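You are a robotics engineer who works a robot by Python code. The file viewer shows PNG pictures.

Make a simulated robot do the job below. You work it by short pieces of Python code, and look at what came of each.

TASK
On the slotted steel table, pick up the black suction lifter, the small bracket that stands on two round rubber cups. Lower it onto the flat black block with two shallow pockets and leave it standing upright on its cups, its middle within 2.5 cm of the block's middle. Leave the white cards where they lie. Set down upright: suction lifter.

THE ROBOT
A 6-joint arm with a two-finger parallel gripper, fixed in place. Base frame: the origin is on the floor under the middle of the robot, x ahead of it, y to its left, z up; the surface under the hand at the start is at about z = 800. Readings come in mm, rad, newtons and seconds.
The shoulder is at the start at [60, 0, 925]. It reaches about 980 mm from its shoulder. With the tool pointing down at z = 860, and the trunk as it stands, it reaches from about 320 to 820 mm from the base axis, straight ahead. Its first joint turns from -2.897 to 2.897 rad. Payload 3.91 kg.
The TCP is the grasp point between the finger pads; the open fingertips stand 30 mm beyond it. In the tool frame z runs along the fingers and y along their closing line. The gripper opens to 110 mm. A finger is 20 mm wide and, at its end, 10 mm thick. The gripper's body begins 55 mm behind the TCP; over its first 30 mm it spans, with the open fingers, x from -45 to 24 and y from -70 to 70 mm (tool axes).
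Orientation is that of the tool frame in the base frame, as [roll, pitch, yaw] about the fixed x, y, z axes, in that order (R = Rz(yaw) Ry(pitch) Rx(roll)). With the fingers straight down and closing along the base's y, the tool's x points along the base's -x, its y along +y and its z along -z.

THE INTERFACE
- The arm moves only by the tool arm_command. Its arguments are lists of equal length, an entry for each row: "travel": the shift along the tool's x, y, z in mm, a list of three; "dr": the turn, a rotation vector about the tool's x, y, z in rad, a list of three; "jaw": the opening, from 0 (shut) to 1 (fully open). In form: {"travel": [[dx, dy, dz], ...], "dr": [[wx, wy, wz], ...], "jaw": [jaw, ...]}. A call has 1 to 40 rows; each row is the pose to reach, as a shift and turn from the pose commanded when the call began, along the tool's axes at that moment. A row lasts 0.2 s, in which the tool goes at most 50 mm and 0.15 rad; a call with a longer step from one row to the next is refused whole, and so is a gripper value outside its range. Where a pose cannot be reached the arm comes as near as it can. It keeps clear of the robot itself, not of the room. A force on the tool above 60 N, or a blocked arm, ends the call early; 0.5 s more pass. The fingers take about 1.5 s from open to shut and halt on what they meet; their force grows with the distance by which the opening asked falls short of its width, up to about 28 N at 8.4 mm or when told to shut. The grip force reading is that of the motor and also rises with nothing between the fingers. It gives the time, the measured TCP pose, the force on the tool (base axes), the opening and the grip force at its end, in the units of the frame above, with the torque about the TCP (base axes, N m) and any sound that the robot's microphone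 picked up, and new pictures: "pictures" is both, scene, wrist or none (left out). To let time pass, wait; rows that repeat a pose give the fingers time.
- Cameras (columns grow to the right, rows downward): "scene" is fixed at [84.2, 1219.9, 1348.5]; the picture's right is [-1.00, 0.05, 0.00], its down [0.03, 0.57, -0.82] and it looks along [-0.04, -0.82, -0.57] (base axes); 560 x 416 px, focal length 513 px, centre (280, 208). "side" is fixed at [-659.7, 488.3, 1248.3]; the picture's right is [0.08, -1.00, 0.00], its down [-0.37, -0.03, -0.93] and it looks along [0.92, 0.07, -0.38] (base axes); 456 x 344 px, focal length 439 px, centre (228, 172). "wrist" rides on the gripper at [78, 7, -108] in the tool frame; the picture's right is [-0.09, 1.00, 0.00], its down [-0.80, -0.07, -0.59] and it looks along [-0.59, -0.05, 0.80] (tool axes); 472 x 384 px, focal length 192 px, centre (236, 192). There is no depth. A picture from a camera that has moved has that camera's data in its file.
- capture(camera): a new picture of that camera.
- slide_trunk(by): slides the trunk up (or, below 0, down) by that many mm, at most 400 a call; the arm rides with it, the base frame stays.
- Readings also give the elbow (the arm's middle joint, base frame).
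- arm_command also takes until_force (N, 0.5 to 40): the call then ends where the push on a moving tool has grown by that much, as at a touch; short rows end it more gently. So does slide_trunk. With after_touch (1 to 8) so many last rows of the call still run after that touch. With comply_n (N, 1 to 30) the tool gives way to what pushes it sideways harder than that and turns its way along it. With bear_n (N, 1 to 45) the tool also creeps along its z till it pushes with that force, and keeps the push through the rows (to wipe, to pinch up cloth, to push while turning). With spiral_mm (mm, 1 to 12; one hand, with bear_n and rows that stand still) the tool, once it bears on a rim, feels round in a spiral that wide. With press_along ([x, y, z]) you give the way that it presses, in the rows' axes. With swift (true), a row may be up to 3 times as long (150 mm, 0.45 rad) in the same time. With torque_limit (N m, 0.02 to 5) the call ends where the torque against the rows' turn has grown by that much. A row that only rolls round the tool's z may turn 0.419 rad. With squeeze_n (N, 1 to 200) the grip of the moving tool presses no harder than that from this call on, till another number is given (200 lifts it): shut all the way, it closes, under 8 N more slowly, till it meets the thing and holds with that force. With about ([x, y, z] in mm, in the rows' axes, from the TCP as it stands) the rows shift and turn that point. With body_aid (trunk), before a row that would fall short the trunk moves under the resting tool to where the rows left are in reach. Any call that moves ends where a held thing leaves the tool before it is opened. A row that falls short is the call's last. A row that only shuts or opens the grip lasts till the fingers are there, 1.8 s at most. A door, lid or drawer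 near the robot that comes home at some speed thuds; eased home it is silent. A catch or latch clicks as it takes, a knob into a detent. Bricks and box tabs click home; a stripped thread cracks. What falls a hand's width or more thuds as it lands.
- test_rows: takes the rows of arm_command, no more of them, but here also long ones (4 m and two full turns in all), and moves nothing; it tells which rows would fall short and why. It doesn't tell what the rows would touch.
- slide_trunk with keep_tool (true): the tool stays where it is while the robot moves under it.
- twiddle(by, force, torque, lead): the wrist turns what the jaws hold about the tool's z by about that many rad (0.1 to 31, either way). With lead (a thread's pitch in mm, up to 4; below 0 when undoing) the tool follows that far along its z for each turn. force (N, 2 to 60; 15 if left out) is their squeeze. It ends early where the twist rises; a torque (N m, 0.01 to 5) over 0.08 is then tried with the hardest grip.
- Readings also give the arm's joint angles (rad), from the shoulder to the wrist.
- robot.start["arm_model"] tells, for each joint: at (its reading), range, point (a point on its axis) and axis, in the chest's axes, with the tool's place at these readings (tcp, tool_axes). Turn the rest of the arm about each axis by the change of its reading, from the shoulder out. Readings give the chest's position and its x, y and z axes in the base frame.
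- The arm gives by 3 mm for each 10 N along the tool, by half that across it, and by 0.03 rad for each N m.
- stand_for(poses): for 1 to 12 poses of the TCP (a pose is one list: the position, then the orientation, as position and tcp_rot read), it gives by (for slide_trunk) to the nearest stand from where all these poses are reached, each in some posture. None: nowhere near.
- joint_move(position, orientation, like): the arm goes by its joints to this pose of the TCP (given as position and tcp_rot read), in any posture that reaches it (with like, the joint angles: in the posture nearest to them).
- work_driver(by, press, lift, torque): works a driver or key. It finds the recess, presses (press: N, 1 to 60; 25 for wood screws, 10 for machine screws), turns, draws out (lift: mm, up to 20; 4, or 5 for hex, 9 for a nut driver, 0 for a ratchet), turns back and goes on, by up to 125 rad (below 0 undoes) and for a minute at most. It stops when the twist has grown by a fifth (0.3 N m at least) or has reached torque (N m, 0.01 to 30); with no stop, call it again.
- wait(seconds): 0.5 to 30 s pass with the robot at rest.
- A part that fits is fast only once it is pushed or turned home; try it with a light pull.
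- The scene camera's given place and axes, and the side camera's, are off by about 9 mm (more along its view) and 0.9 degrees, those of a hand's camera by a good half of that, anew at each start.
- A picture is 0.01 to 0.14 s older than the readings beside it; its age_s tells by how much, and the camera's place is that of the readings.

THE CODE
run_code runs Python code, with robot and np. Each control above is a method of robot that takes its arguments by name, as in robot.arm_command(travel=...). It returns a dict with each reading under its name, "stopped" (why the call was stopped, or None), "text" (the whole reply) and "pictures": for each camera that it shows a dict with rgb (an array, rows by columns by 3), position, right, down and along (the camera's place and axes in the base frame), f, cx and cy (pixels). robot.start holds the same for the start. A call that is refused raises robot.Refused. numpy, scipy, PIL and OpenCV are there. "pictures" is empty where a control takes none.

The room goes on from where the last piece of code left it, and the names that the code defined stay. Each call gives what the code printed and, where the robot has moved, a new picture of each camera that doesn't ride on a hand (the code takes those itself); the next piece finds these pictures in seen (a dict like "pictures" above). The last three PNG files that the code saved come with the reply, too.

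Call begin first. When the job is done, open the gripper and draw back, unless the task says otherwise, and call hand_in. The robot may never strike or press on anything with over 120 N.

Request:
begin()

```text
The code runs in /workdir/runs/start0.
t: 0.0
position: [-62.8, 442.2, 1100.9]
tcp_rot: [3.141, 0.001, 3.141]
wrist_force: [-0.2, -0.1, 0.7]
torque: [0.03, -0.03, 0.0]
width: 109.8
grip_force: 0.0
joint angles: [-1.845, 0.126, 0.0, 1.578, 0.0, 1.436, 1.845]
elbow: [36.1, 84.8, 1319.0]
trunk travel left (down, up): [-350.0, 260.0]
chest position: [0.1, 1.0, 925.0]
chest axes: [[1.0, -0.0001, 0.0001], [0.0001, 1.0, -0.0001], [-0.0001, 0.0001, 1.0]]
at 0 s; pictures: scene, side
```

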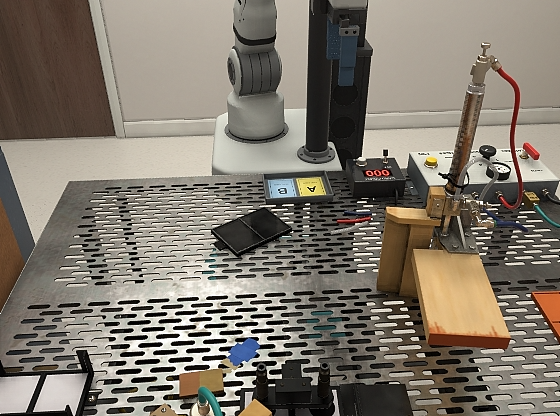

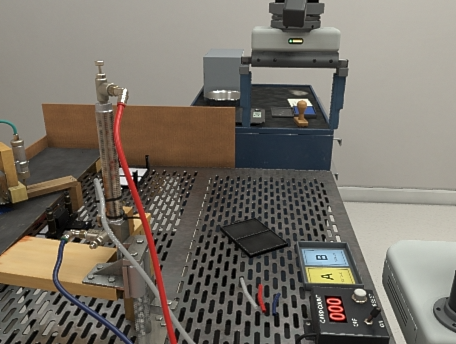

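```python
from PIL import Image
import cv2, json
print({k:(v if k!='pictures' else list(v)) for k,v in robot.start.items()})
def save(p,name,s=2,crop=None):
    a=p['rgb'] if isinstance(p,dict) else p
    if crop: a=a[crop[1]:crop[3],crop[0]:crop[2]]
    Image.fromarray(a.astype(np.uint8)).resize((int(a.shape[1]*s),int(a.shape[0]*s)),Image.LANCZOS).save(name)
r=robot.capture(camera='wrist')
print(r.keys()); print(r['text'])
w0=r['pictures']['wrist']
print({k:v for k,v in w0.items() if k!='rgb'})
save(w0,'w.png',2.5)
sc=robot.start['pictures']['scene']; sd=robot.start['pictures']['side']
save(sc,'sc.png',2.5); save(sd,'sd.png',2.5)
```

```text
{'stopped': None, 'text': 't: 0.0\nposition: [-62.8, 442.2, 1100.9]\ntcp_rot: [3.141, 0.001, 3.141]\nwrist_force: [-0.2, -0.1, 0.7]\ntorque: [0.03, -0.03, 0.0]\nwidth: 109.8\ngrip_force: 0.0\njoint angles: [-1.845, 0.126, 0.0, 1.578, 0.0, 1.436, 1.845]\nelbow: [36.1, 84.8, 1319.0]\ntrunk travel left (down, up): [-350.0, 260.0]\nchest position: [0.1, 1.0, 925.0]\nchest axes: [[1.0, -0.0001, 0.0001], [0.0001, 1.0, -0.0001], [-0.0001, 0.0001, 1.0]]', 't': 0.0, 'position': [-62.8, 442.2, 1100.9], 'tcp_rot': [3.141, 0.001, 3.141], 'wrist_force': [-0.2, -0.1, 0.7], 'torque': [0.03, -0.03, 0.0], 'width': 109.8, 'grip_force': 0.0, 'joint angles': [-1.845, 0.126, 0.0, 1.578, 0.0, 1.436, 1.845], 'elbow': [36.1, 84.8, 1319.0], 'trunk travel left (down, up)': [-350.0, 260.0], 'chest position': [0.1, 1.0, 925.0], 'chest axes': [[1.0, -0.0001, 0.0001], [0.0001, 1.0, -0.0001], [-0.0001, 0.0001, 1.0]], 'pictures': ['scene', 'wrist', 'side'], 'arm_model': {'at': [-1.84446, 0.12636, 0.0, 1.57813, -0.00017, 1.43606, 1.84464], 'range': [[-2.86234, 2.86234], [-1.46608, 2.05949], [0.0, 0.0], [0.03491, 2.56563], [-2.86234, 2.86234], [-2.00713, 2.00713],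 [-3.00197, 3.00197]], 'point': [[60.1, -0.1, -159.9], [60.1, -0.1, 0.1], [56.0, 14.5, 119.2], [36.4, 84.6, 392.2], [3.3, 202.4, 413.9], [-64.1, 442.5, 380.3], [-64.1, 442.5, 310.3]], 'axis': [[-0.0001, 0.0001, -1.0], [-0.9628, -0.2702, 0.0001], [0.0, 0.0, 0.0], [-0.9628, -0.2702, 0.0001], [-0.2678, 0.9542, -0.1333], [-0.9628, -0.2702, -0.0001], [-0.0002, 0.001, -1.0]], 'slides': [False, False, False, False, False, False, False], 'tcp': [-64.1, 442.7, 175.3], 'tool_axes': [[-1.0, 0.0002, 0.0002], [0.0002, 1.0, 0.001], [-0.0002, 0.001, -1.0]]}}
dict_keys(['stopped', 'text', 'taken', 'pictures'])
taken
{'position': array([-140.7,  450.3, 1209. ]), 'right': array([8.820e-02, 9.961e-01, 6.000e-04]), 'down': array([ 0.8   , -0.0712,  0.5958]), 'along': array([ 0.5936, -0.0521, -0.803 ]), 'f': 192.1, 'cx': 236.0, 'cy': 192.0, 'age_s': 0.091}
at 0 s; pictures: w.png, sc.png, sd.png
```

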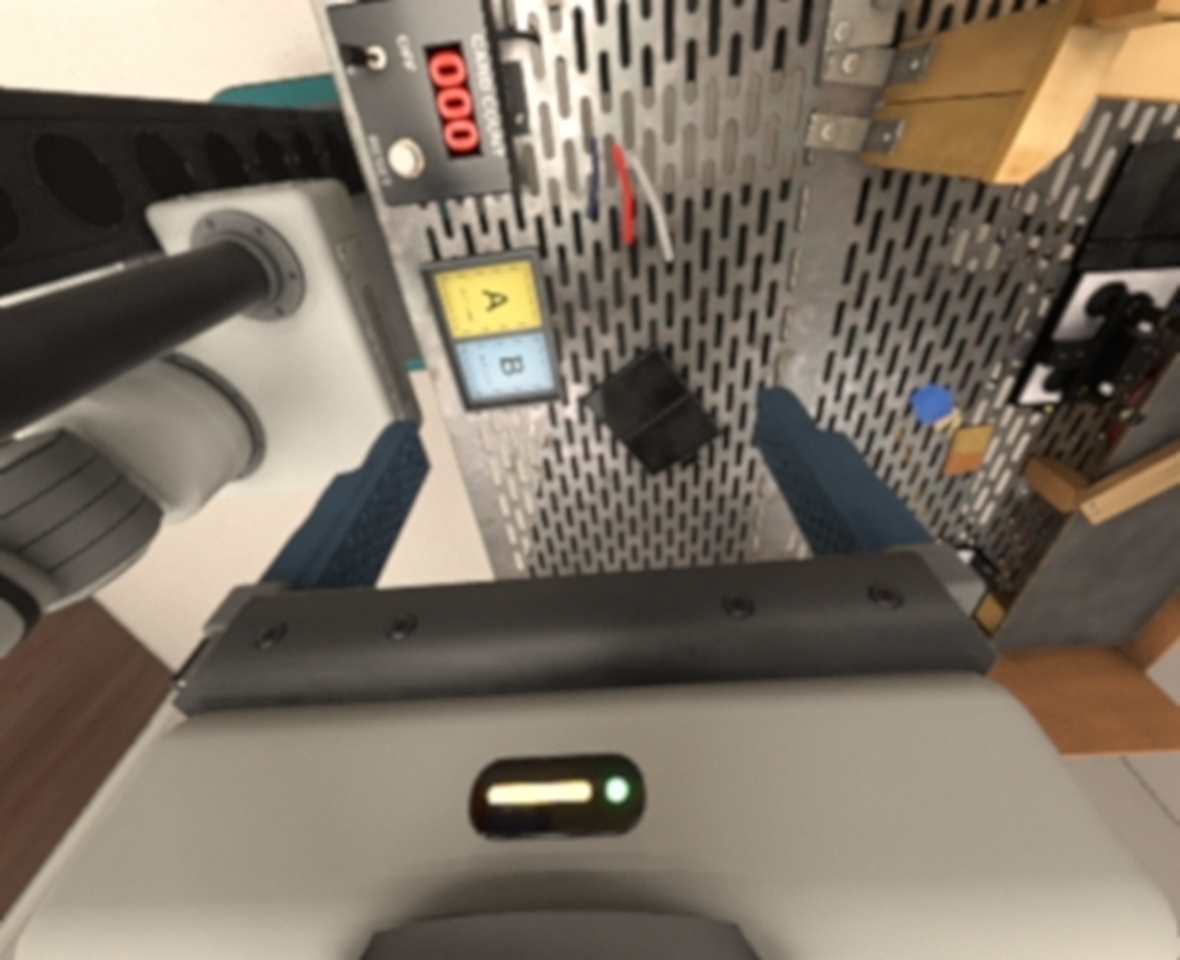

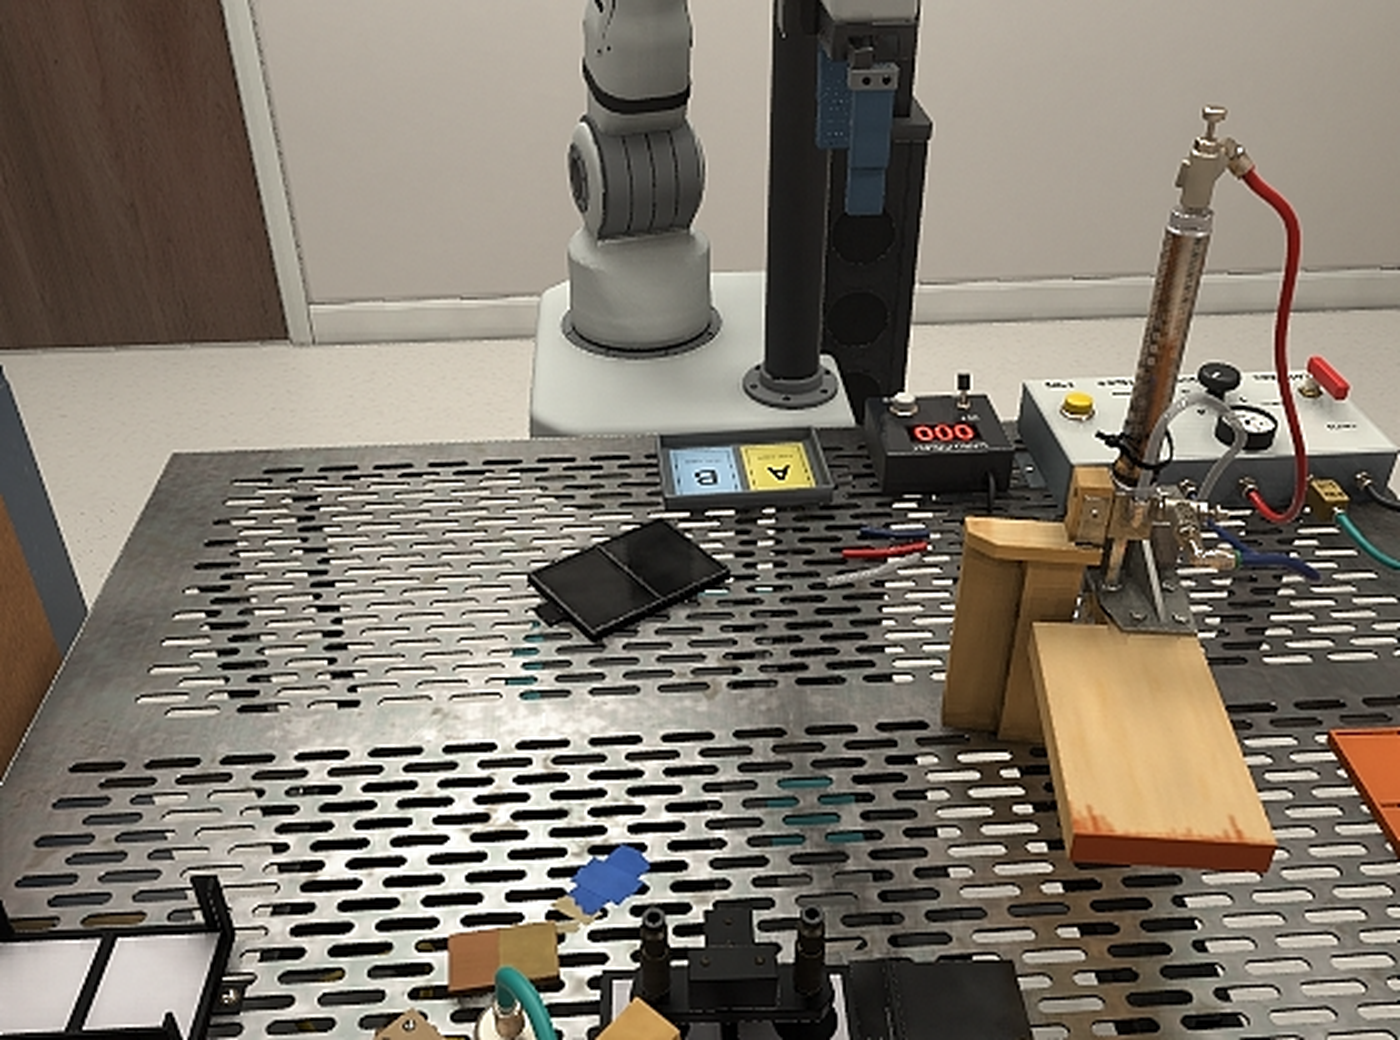

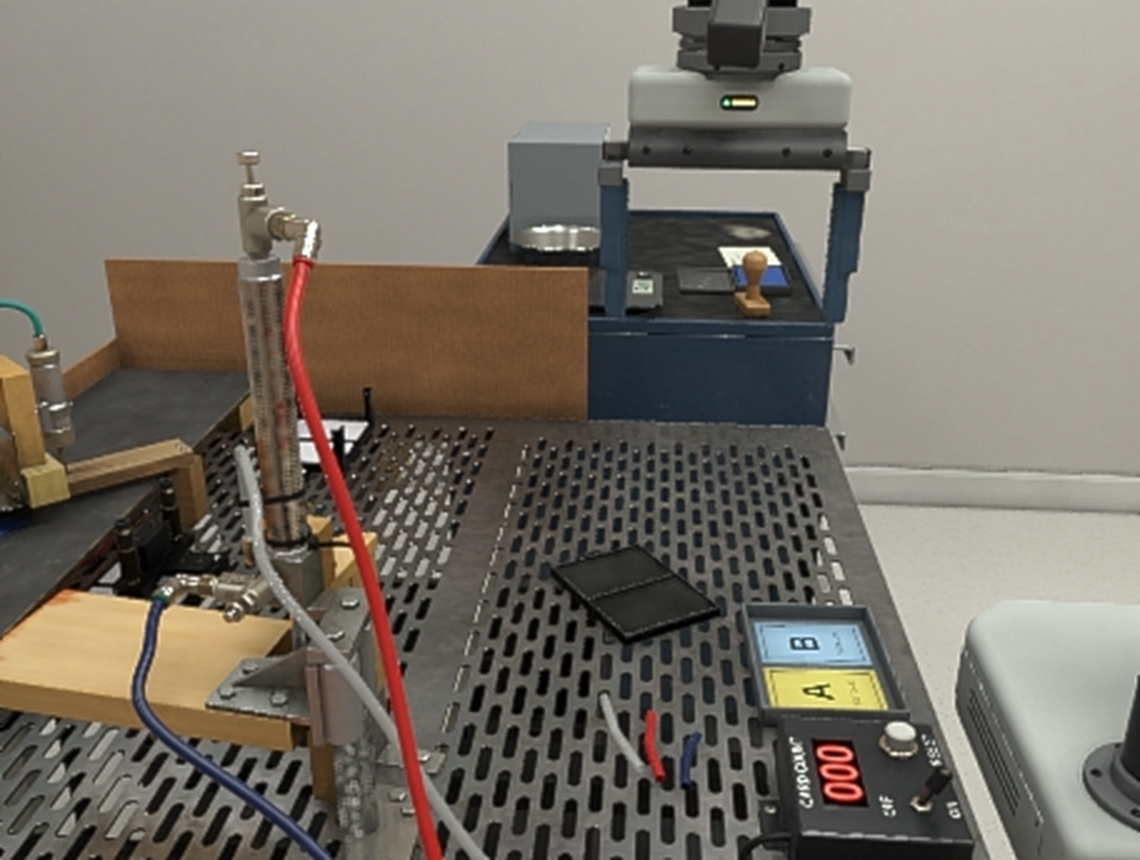

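```python
def ray(p,u,v):
    d=np.array(p['along'])+(u-p['cx'])/p['f']*np.array(p['right'])+(v-p['cy'])/p['f']*np.array(p['down'])
    return np.array(p['position'],float),d/np.linalg.norm(d)
def onz(p,u,v,z):
    o,d=ray(p,u,v); return o+d*(z-o[2])/d[2]
def proj(p,X):
    d=np.array(X,float)-np.array(p['position']); z=d@np.array(p['along'])
    return np.array([p['cx']+p['f']*(d@np.array(p['right']))/z,p['cy']+p['f']*(d@np.array(p['down']))/z])
def tri(obs):
    A=np.zeros((3,3));b=np.zeros(3)
    for p,u,v in obs:
        o,d=ray(p,u,v);M=np.eye(3)-np.outer(d,d);A+=M;b+=M@o
    X=np.linalg.solve(A,b)
    return X,[np.round(proj(p,X)-[u,v],1) for p,u,v in obs]
np.set_printoptions(precision=1,suppress=True)
for a,b,c in [((662,519),(640,545),(655,348)),]:
    pass
# block corners scene / side / wrist
print(tri([(sc,529/2.5,577/2.5),(sd,640/2.5,545/2.5),(w0,655/2.5,473/2.5)]))
print(tri([(sc,662/2.5,519/2.5),(sd,719/2.5,607/2.5),(w0,583/2.5,402/2.5)]))
print(tri([(sc,729/2.5,570/2.5),(sd,627/2.5,638/2.5),(w0,655/2.5,348/2.5)]))
print(tri([(sc,597/2.5,636/2.5),(sd,553/2.5,570/2.5),(w0,721/2.5,433/2.5)]))
print(tri([(sc,654/2.5,915/2.5),(sd,168/2.5,482/2.5)]))
print(tri([(sc,812/2.5,915/2.5),(sd,124/2.5,520/2.5)]))
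print(tri([(sc,1215/2.5,112/2.5),(sd,248/2.5,155/2.5)]))
save(sc,'a.png',6,(200,330,420,416))
save(sd,'b.png',8,(0,140,130,270))
save(w0,'c.png',7,(362,40,472,230))
```

```text
(array([163.8, 493.9, 804.9]), [array([ 1.7, -0.7]), array([0.2, 2.7]), array([0.7, 2.7])])
(array([ 70. , 429.4, 806.9]), [array([ 0.8, -0.7]), array([1.6, 1.7]), array([1.7, 1.5])])
(array([ 24. , 497. , 806.5]), [array([ 1.3, -0.1]), array([2.2, 1.3]), array([1.9, 1.7])])
(array([117.1, 561. , 805.3]), [array([ 0.6, -0.9]), array([1.3, 2.3]), array([1.7, 1.6])])
(array([ 85.3, 859. , 892.7]), [array([0.1, 0.1]), array([ 0.1, -0.1])])
(array([ 17.4, 862.6, 893.4]), [array([-0.3, -0.3]), array([-0.2,  0.1])])
(array([-168.4,  672.4, 1177.9]), [array([0. , 0.3]), array([ 0.1, -0.2])])
at 0 s; pictures: a.png, b.png, c.png
```

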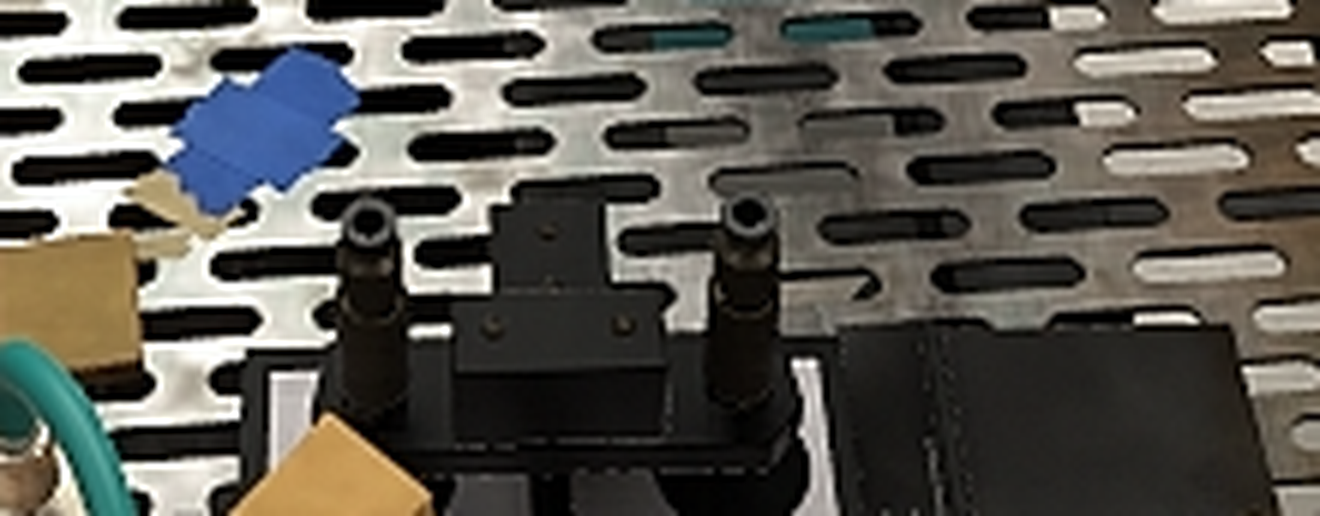

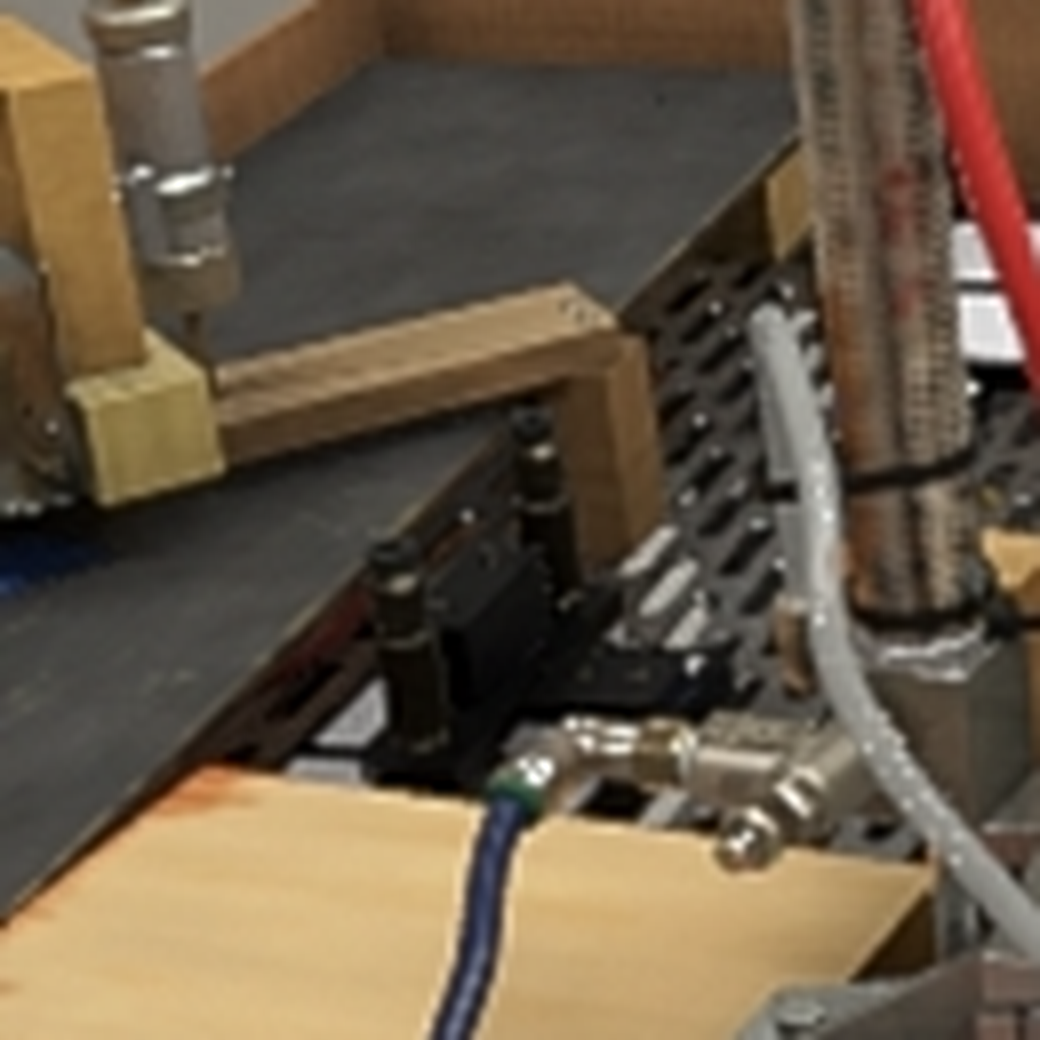

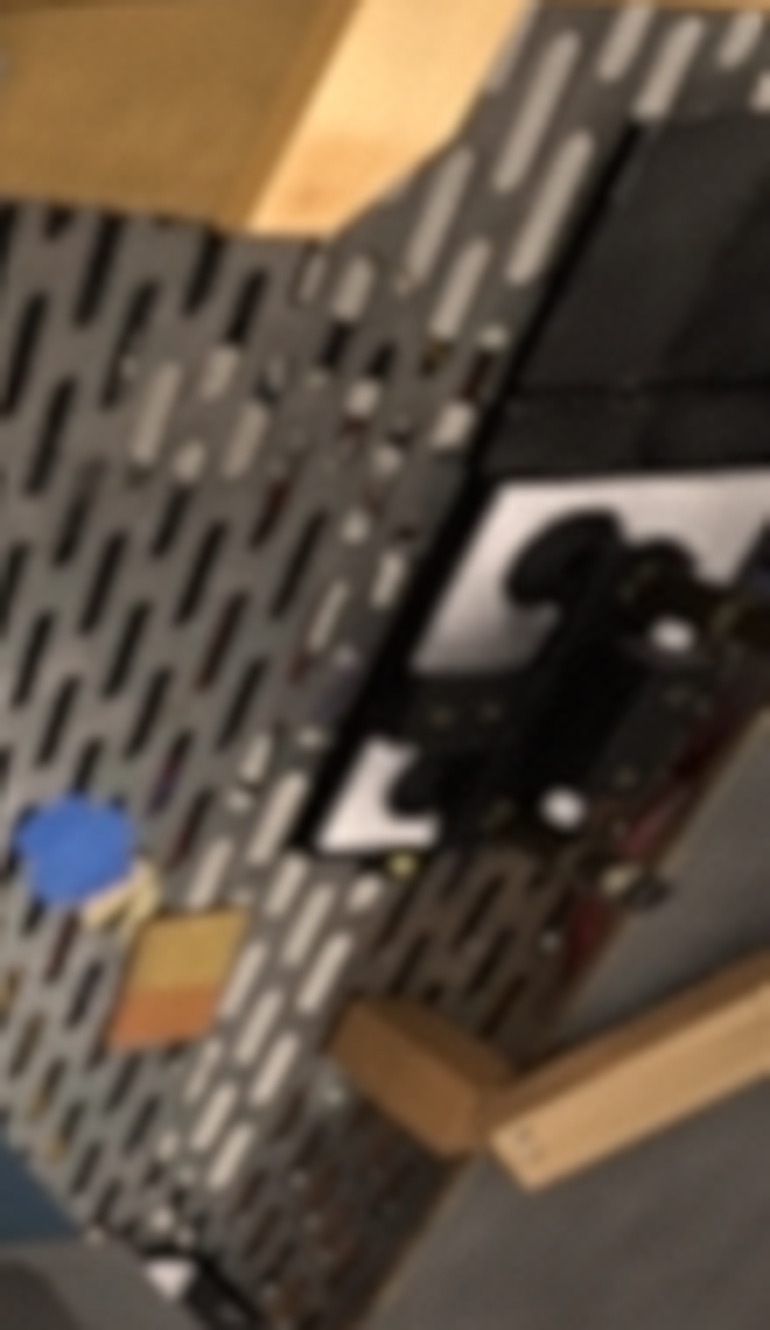

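```python
from scipy.spatial.transform import Rotation as Rot, Slerp
np.set_printoptions(precision=2,suppress=True)
def Rof(r): return Rot.from_euler('xyz',r['tcp_rot']).as_matrix()
last=robot.start
cmdP=np.array(last['position'],float); cmdR=Rof(last); JAW=1.0
def toolR(tilt_deg=0,yaw_deg=0):
    # yaw 0: fingers lean toward +y, camera on -y side, closing along x
    t=np.radians(tilt_deg)
    x=np.array([0,-np.cos(t),-np.sin(t)]);z=np.array([0,np.sin(t),-np.cos(t)]);y=np.cross(z,x)
    return Rot.from_euler('z',yaw_deg,degrees=True).as_matrix()@np.c_[x,y,z]
def rows(P,R,step=25,rstep=0.08,jaw=None,P0=None,R0=None,hold=0):
    P0=cmdP if P0 is None else P0; R0=cmdR if R0 is None else R0
    d=R0.T@(np.array(P,float)-P0); w=Rot.from_matrix(R0.T@R).as_rotvec()
    n=int(max(1,np.ceil(np.linalg.norm(d)/step),np.ceil(np.linalg.norm(w)/rstep)))
    j=JAW if jaw is None else jaw
    s=[(i+1)/n for i in range(n)]+[1]*hold
    return dict(travel=[(d*k).tolist() for k in s],dr=[(w*k).tolist() for k in s],jaw=[j]*len(s))
def brief(r):
    print({k:r.get(k) for k in ['stopped','t','position','tcp_rot','wrist_force','torque','width','grip_force','joint angles','elbow','chest position']})
def go(P,R=None,step=25,rstep=0.08,jaw=None,hold=0,verbose=True,**kw):
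    global cmdP,cmdR,JAW,last
    R=cmdR if R is None else R
    rw=rows(P,R,step,rstep,jaw,hold=hold)
    r=robot.arm_command(**rw,**kw)
    if jaw is not None: JAW=jaw
    last=r
    if r['stopped'] or np.linalg.norm(np.array(r['position'])-P)>4:
        cmdP=np.array(r['position'],float); cmdR=Rof(r); print('!!',r['text'])
    else:
        cmdP=np.array(P,float); cmdR=R
        if verbose: print(r['text'])
    return r
def wr(name=None,s=2.5,crop=None):
    p=robot.capture(camera='wrist')['pictures']['wrist']
    if name: save(p,name,s,crop)
    return p
print(robot.test_rows(**rows([55,480,1100],toolR(0)))['text'])
go([55,480,1100],toolR(0))
w1=wr('w1.png')
print(robot.test_rows(**rows([55,700,1020],toolR(0)))['text'])
for t in [20,25,30,35,40,45]:
    print(t,robot.stand_for(poses=[[51,860,870]+Rot.from_matrix(toolR(t)).as_euler('xyz').tolist()])['text'])
```

```text
every row is in reach
t: 4.5
position: [53.2, 481.0, 1099.1]
tcp_rot: [-3.139, 0.002, -1.571]
wrist_force: [0.2, 0.0, -0.6]
torque: [0.02, 0.01, 0.01]
width: 109.8
grip_force: 0.1
joint angles: [-1.587, 0.178, 0.0, 1.515, -0.003, 1.447, 0.014]
elbow: [57.2, 109.2, 1312.8]
joints allow a turn about the tool's z of: [2.967, -2.967]
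trunk travel left (down, up): [-350.0, 260.0]
chest position: [0.0, 1.1, 925.0]
chest axes: [[1.0, 0.0, 0.0002], [0.0, 1.0, -0.0002], [-0.0002, 0.0002, 1.0]]
every row is in reach
20 by: None
25 by: None
30 by: None
35 by: None
40 by: 100.0
45 by: 0.0
at 4 s; pictures: scene, side, w1.png
```

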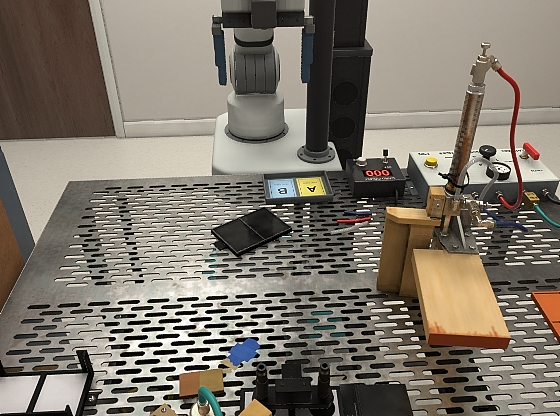

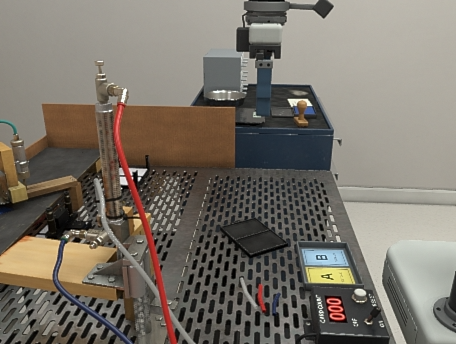

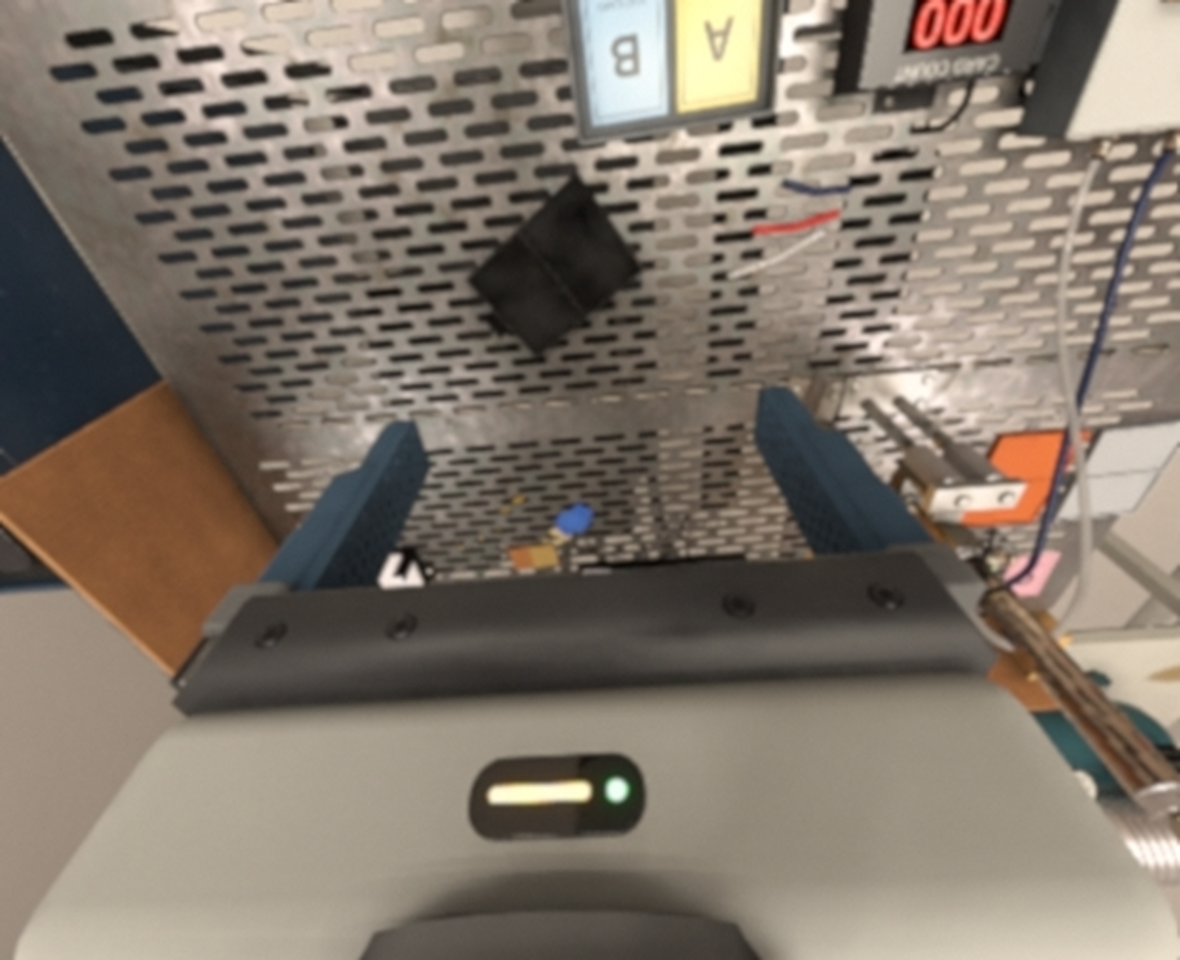

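```python
print(robot.test_rows(**rows([55,740,1010],toolR(30)))['text'])
go([55,740,1010],toolR(30))
w2=wr('w2.png')
```

```text
every row is in reach
t: 7.5
position: [53.8, 741.0, 1009.8]
tcp_rot: [3.141, 0.521, -1.57]
wrist_force: [0.0, 0.1, -0.1]
torque: [0.0, -0.03, -0.05]
width: 109.8
grip_force: 0.2
joint angles: [-1.583, 0.637, 0.0, 1.131, -0.007, 0.85, 0.014]
elbow: [57.4, 268.9, 1222.0]
joints allow a turn about the tool's z of: [2.967, -2.967]
trunk travel left (down, up): [-350.0, 260.0]
chest position: [0.2, 0.9, 925.1]
chest axes: [[1.0, 0.0, 0.0], [0.0, 1.0, 0.0001], [0.0, -0.0001, 1.0]]
at 7 s; pictures: scene, side, w2.png
```

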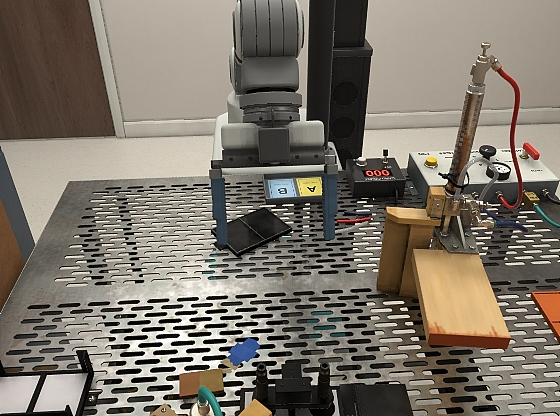

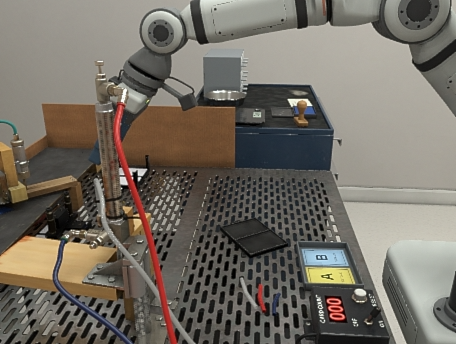

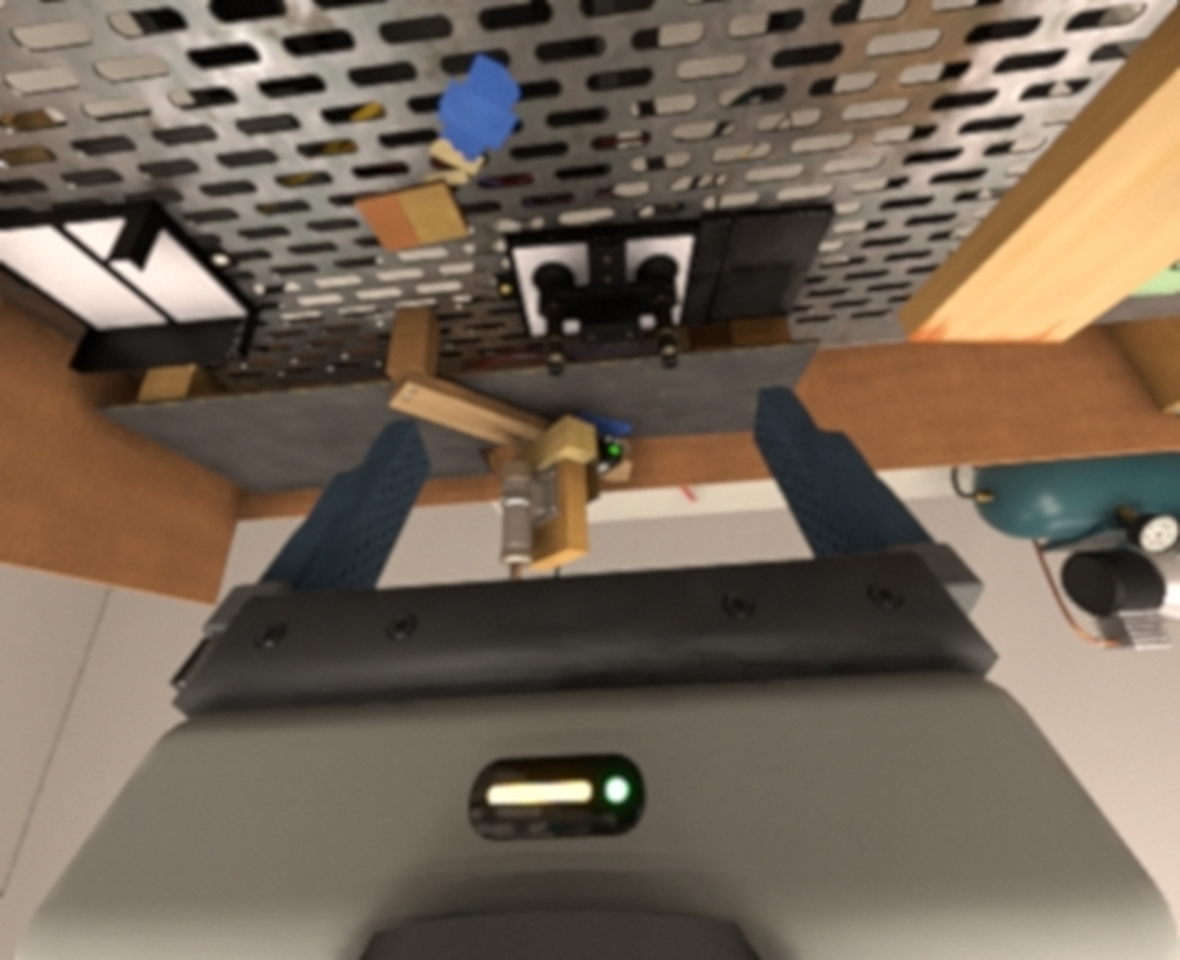

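```python
def gam(p,g=0.5):
    a=p['rgb'] if isinstance(p,dict) else p
    return (255*(a/255.)**g).astype(np.uint8)
print(robot.test_rows(**rows([55,790,915],toolR(35)))['text'])
go([55,790,915],toolR(35))
w3=wr('w3.png')
save(gam(w3),'w3c.png',7,(160,70,330,220))
save(gam(sc),'a.png',8,(220,345,380,416))
```

```text
every row is in reach
t: 8.8
position: [54.6, 790.9, 915.6]
tcp_rot: [3.139, 0.61, -1.572]
wrist_force: [-0.3, -0.2, -0.1]
torque: [-0.03, 0.02, -0.03]
width: 109.8
grip_force: 0.2
joint angles: [-1.578, 0.799, 0.0, 1.126, -0.002, 0.606, 0.009]
elbow: [56.9, 312.4, 1180.4]
joints allow a turn about the tool's z of: [2.967, -2.967]
trunk travel left (down, up): [-350.0, 260.0]
chest position: [0.2, 1.1, 925.1]
chest axes: [[1.0, 0.0, 0.0], [0.0, 1.0, -0.0002], [0.0, 0.0002, 1.0]]
at 9 s; pictures: scene, side, w3.png, w3c.png, a.png
```

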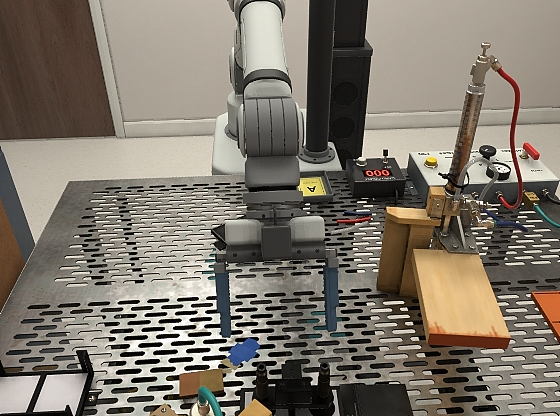

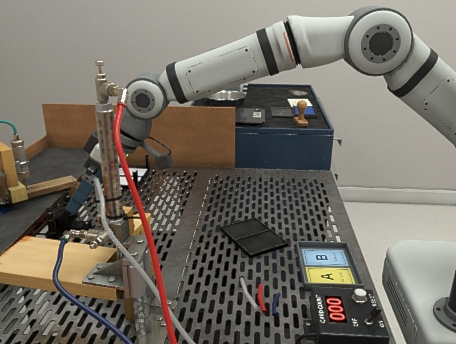

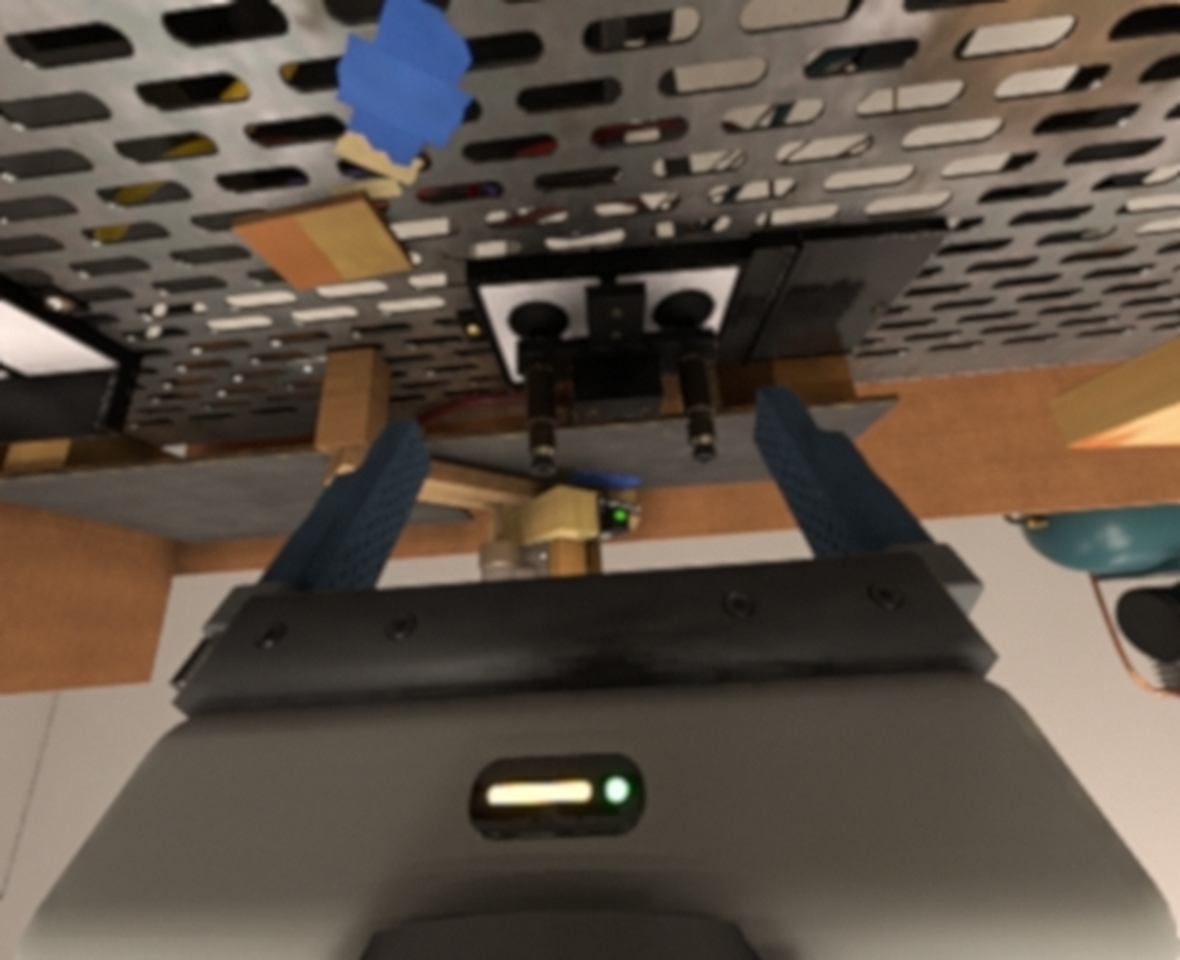

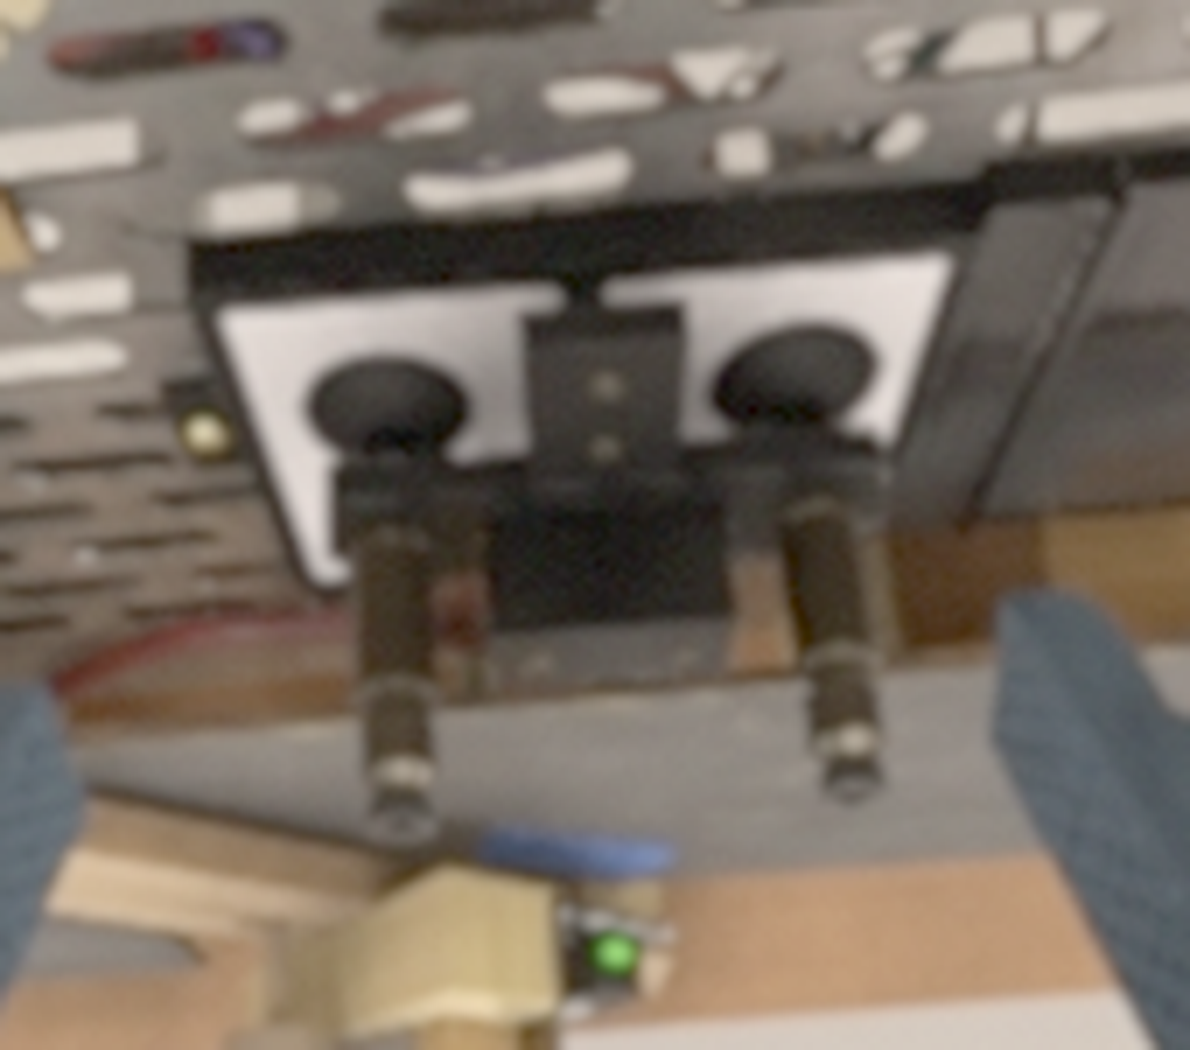

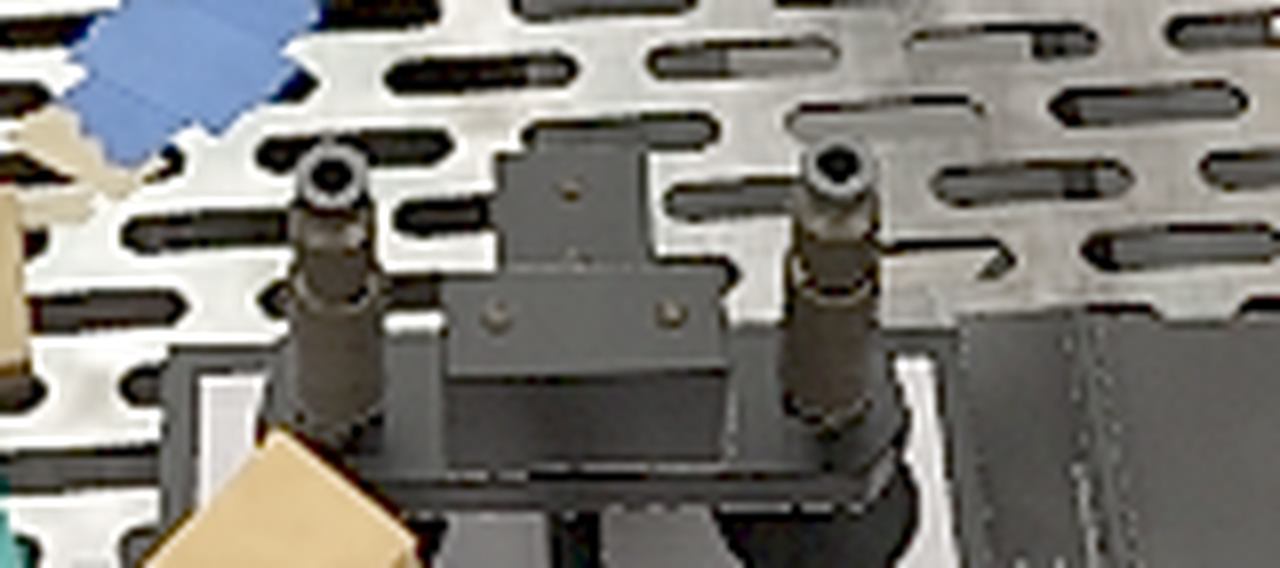

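```python
W=lambda u,v:(w3,160+u/7,70+v/7)
S=lambda u,v:(sc,220+u/8,345+v/8)
F={'postL':[W(403,820),S(331,175),(sd,168/2.5,482/2.5)],'postR':[W(853,782),S(837,166),(sd,124/2.5,520/2.5)],
'scrL':[W(537,662),S(496,316)],'scrR':[W(688,657),S(671,312)],
'tscr':[W(605,385),S(571,188)],'tscr2':[W(603,448),S(580,260)],
'tL':[W(525,330),S(497,153)],'tR':[W(683,318),S(645,150)],
'bL':[W(490,632),S(443,272)],'bR':[W(728,618),S(722,266)],
'cardL':[W(218,316),S(198,374)],'cardR':[W(952,255),S(935,358)],
'ringL':[W(400,690),S(337,280)],'ringR':[W(843,655),S(833,272)]}
for k,o in F.items(): print(k,*tri(o))
for z in (810,815):
    print('cups',onz(*W(388,405),z),onz(*W(795,380),z))
save(gam(w2),'w2c.png',10,(190,75,300,165))
save(gam(w0),'w0c.png',12,(395,90,472,180))
save(gam(sd),'sdc.png',14,(25,180,105,250))
```

```text
postL [ 82.44 858.27 890.93] [array([-4. ,  2.3]), array([ 2.9, -0.4]), array([-0.1,  1.4])]
postR [ 13.71 859.46 891.14] [array([-4.2,  3.5]), array([ 2.9, -1.2]), array([0.8, 2.3])]
scrL [ 59.68 861.01 862.03] [array([-3.2,  0.2]), array([ 3.3, -0. ])]
scrR [ 35.35 861.62 862.76] [array([-3.3, -0. ]), array([ 3.2, -0.4])]
tscr [ 46.28 822.24 839.67] [array([-3.7,  0.1]), array([ 3. , -0.2])]
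tscr2 [ 46.4  835.76 840.41] [array([-3. ,  0.1]), array([ 2.6, -0.2])]
tL [ 56.77 813.19 836.78] [array([-4. ,  0.2]), array([ 3., -0.])]
tR [ 34.92 813.47 836.9 ] [array([-3.2,  0.1]), array([ 2.4, -0.3])]
bL [ 66.55 852.42 860.58] [array([-3.5,  0.2]), array([3.3, 0.1])]
bR [ 28.31 853.04 860.95] [array([-2.4, -0.1]), array([ 2.3, -0.4])]
cardL [104.05 833.04 812.45] [array([-2.6,  0.3]), array([2.3, 0.5])]
cardR [ -8.39 834.23 812.47] [array([-3.3, -0.1]), array([ 2.6, -0.8])]
ringL [ 81.67 857.97 866.76] [array([-3.3,  0.3]), array([3.3, 0.3])]
ringR [ 12.02 858.01 866.06] [array([-3.8, -0.3]), array([ 3.5, -1. ])]
cups [ 79.32 861.31 810.  ] [  8.12 864.55 810.  ]
cups [ 78.3  854.79 815.  ] [  9.46 857.92 815.  ]
at 9 s; pictures: w2c.png, w0c.png, sdc.png
```

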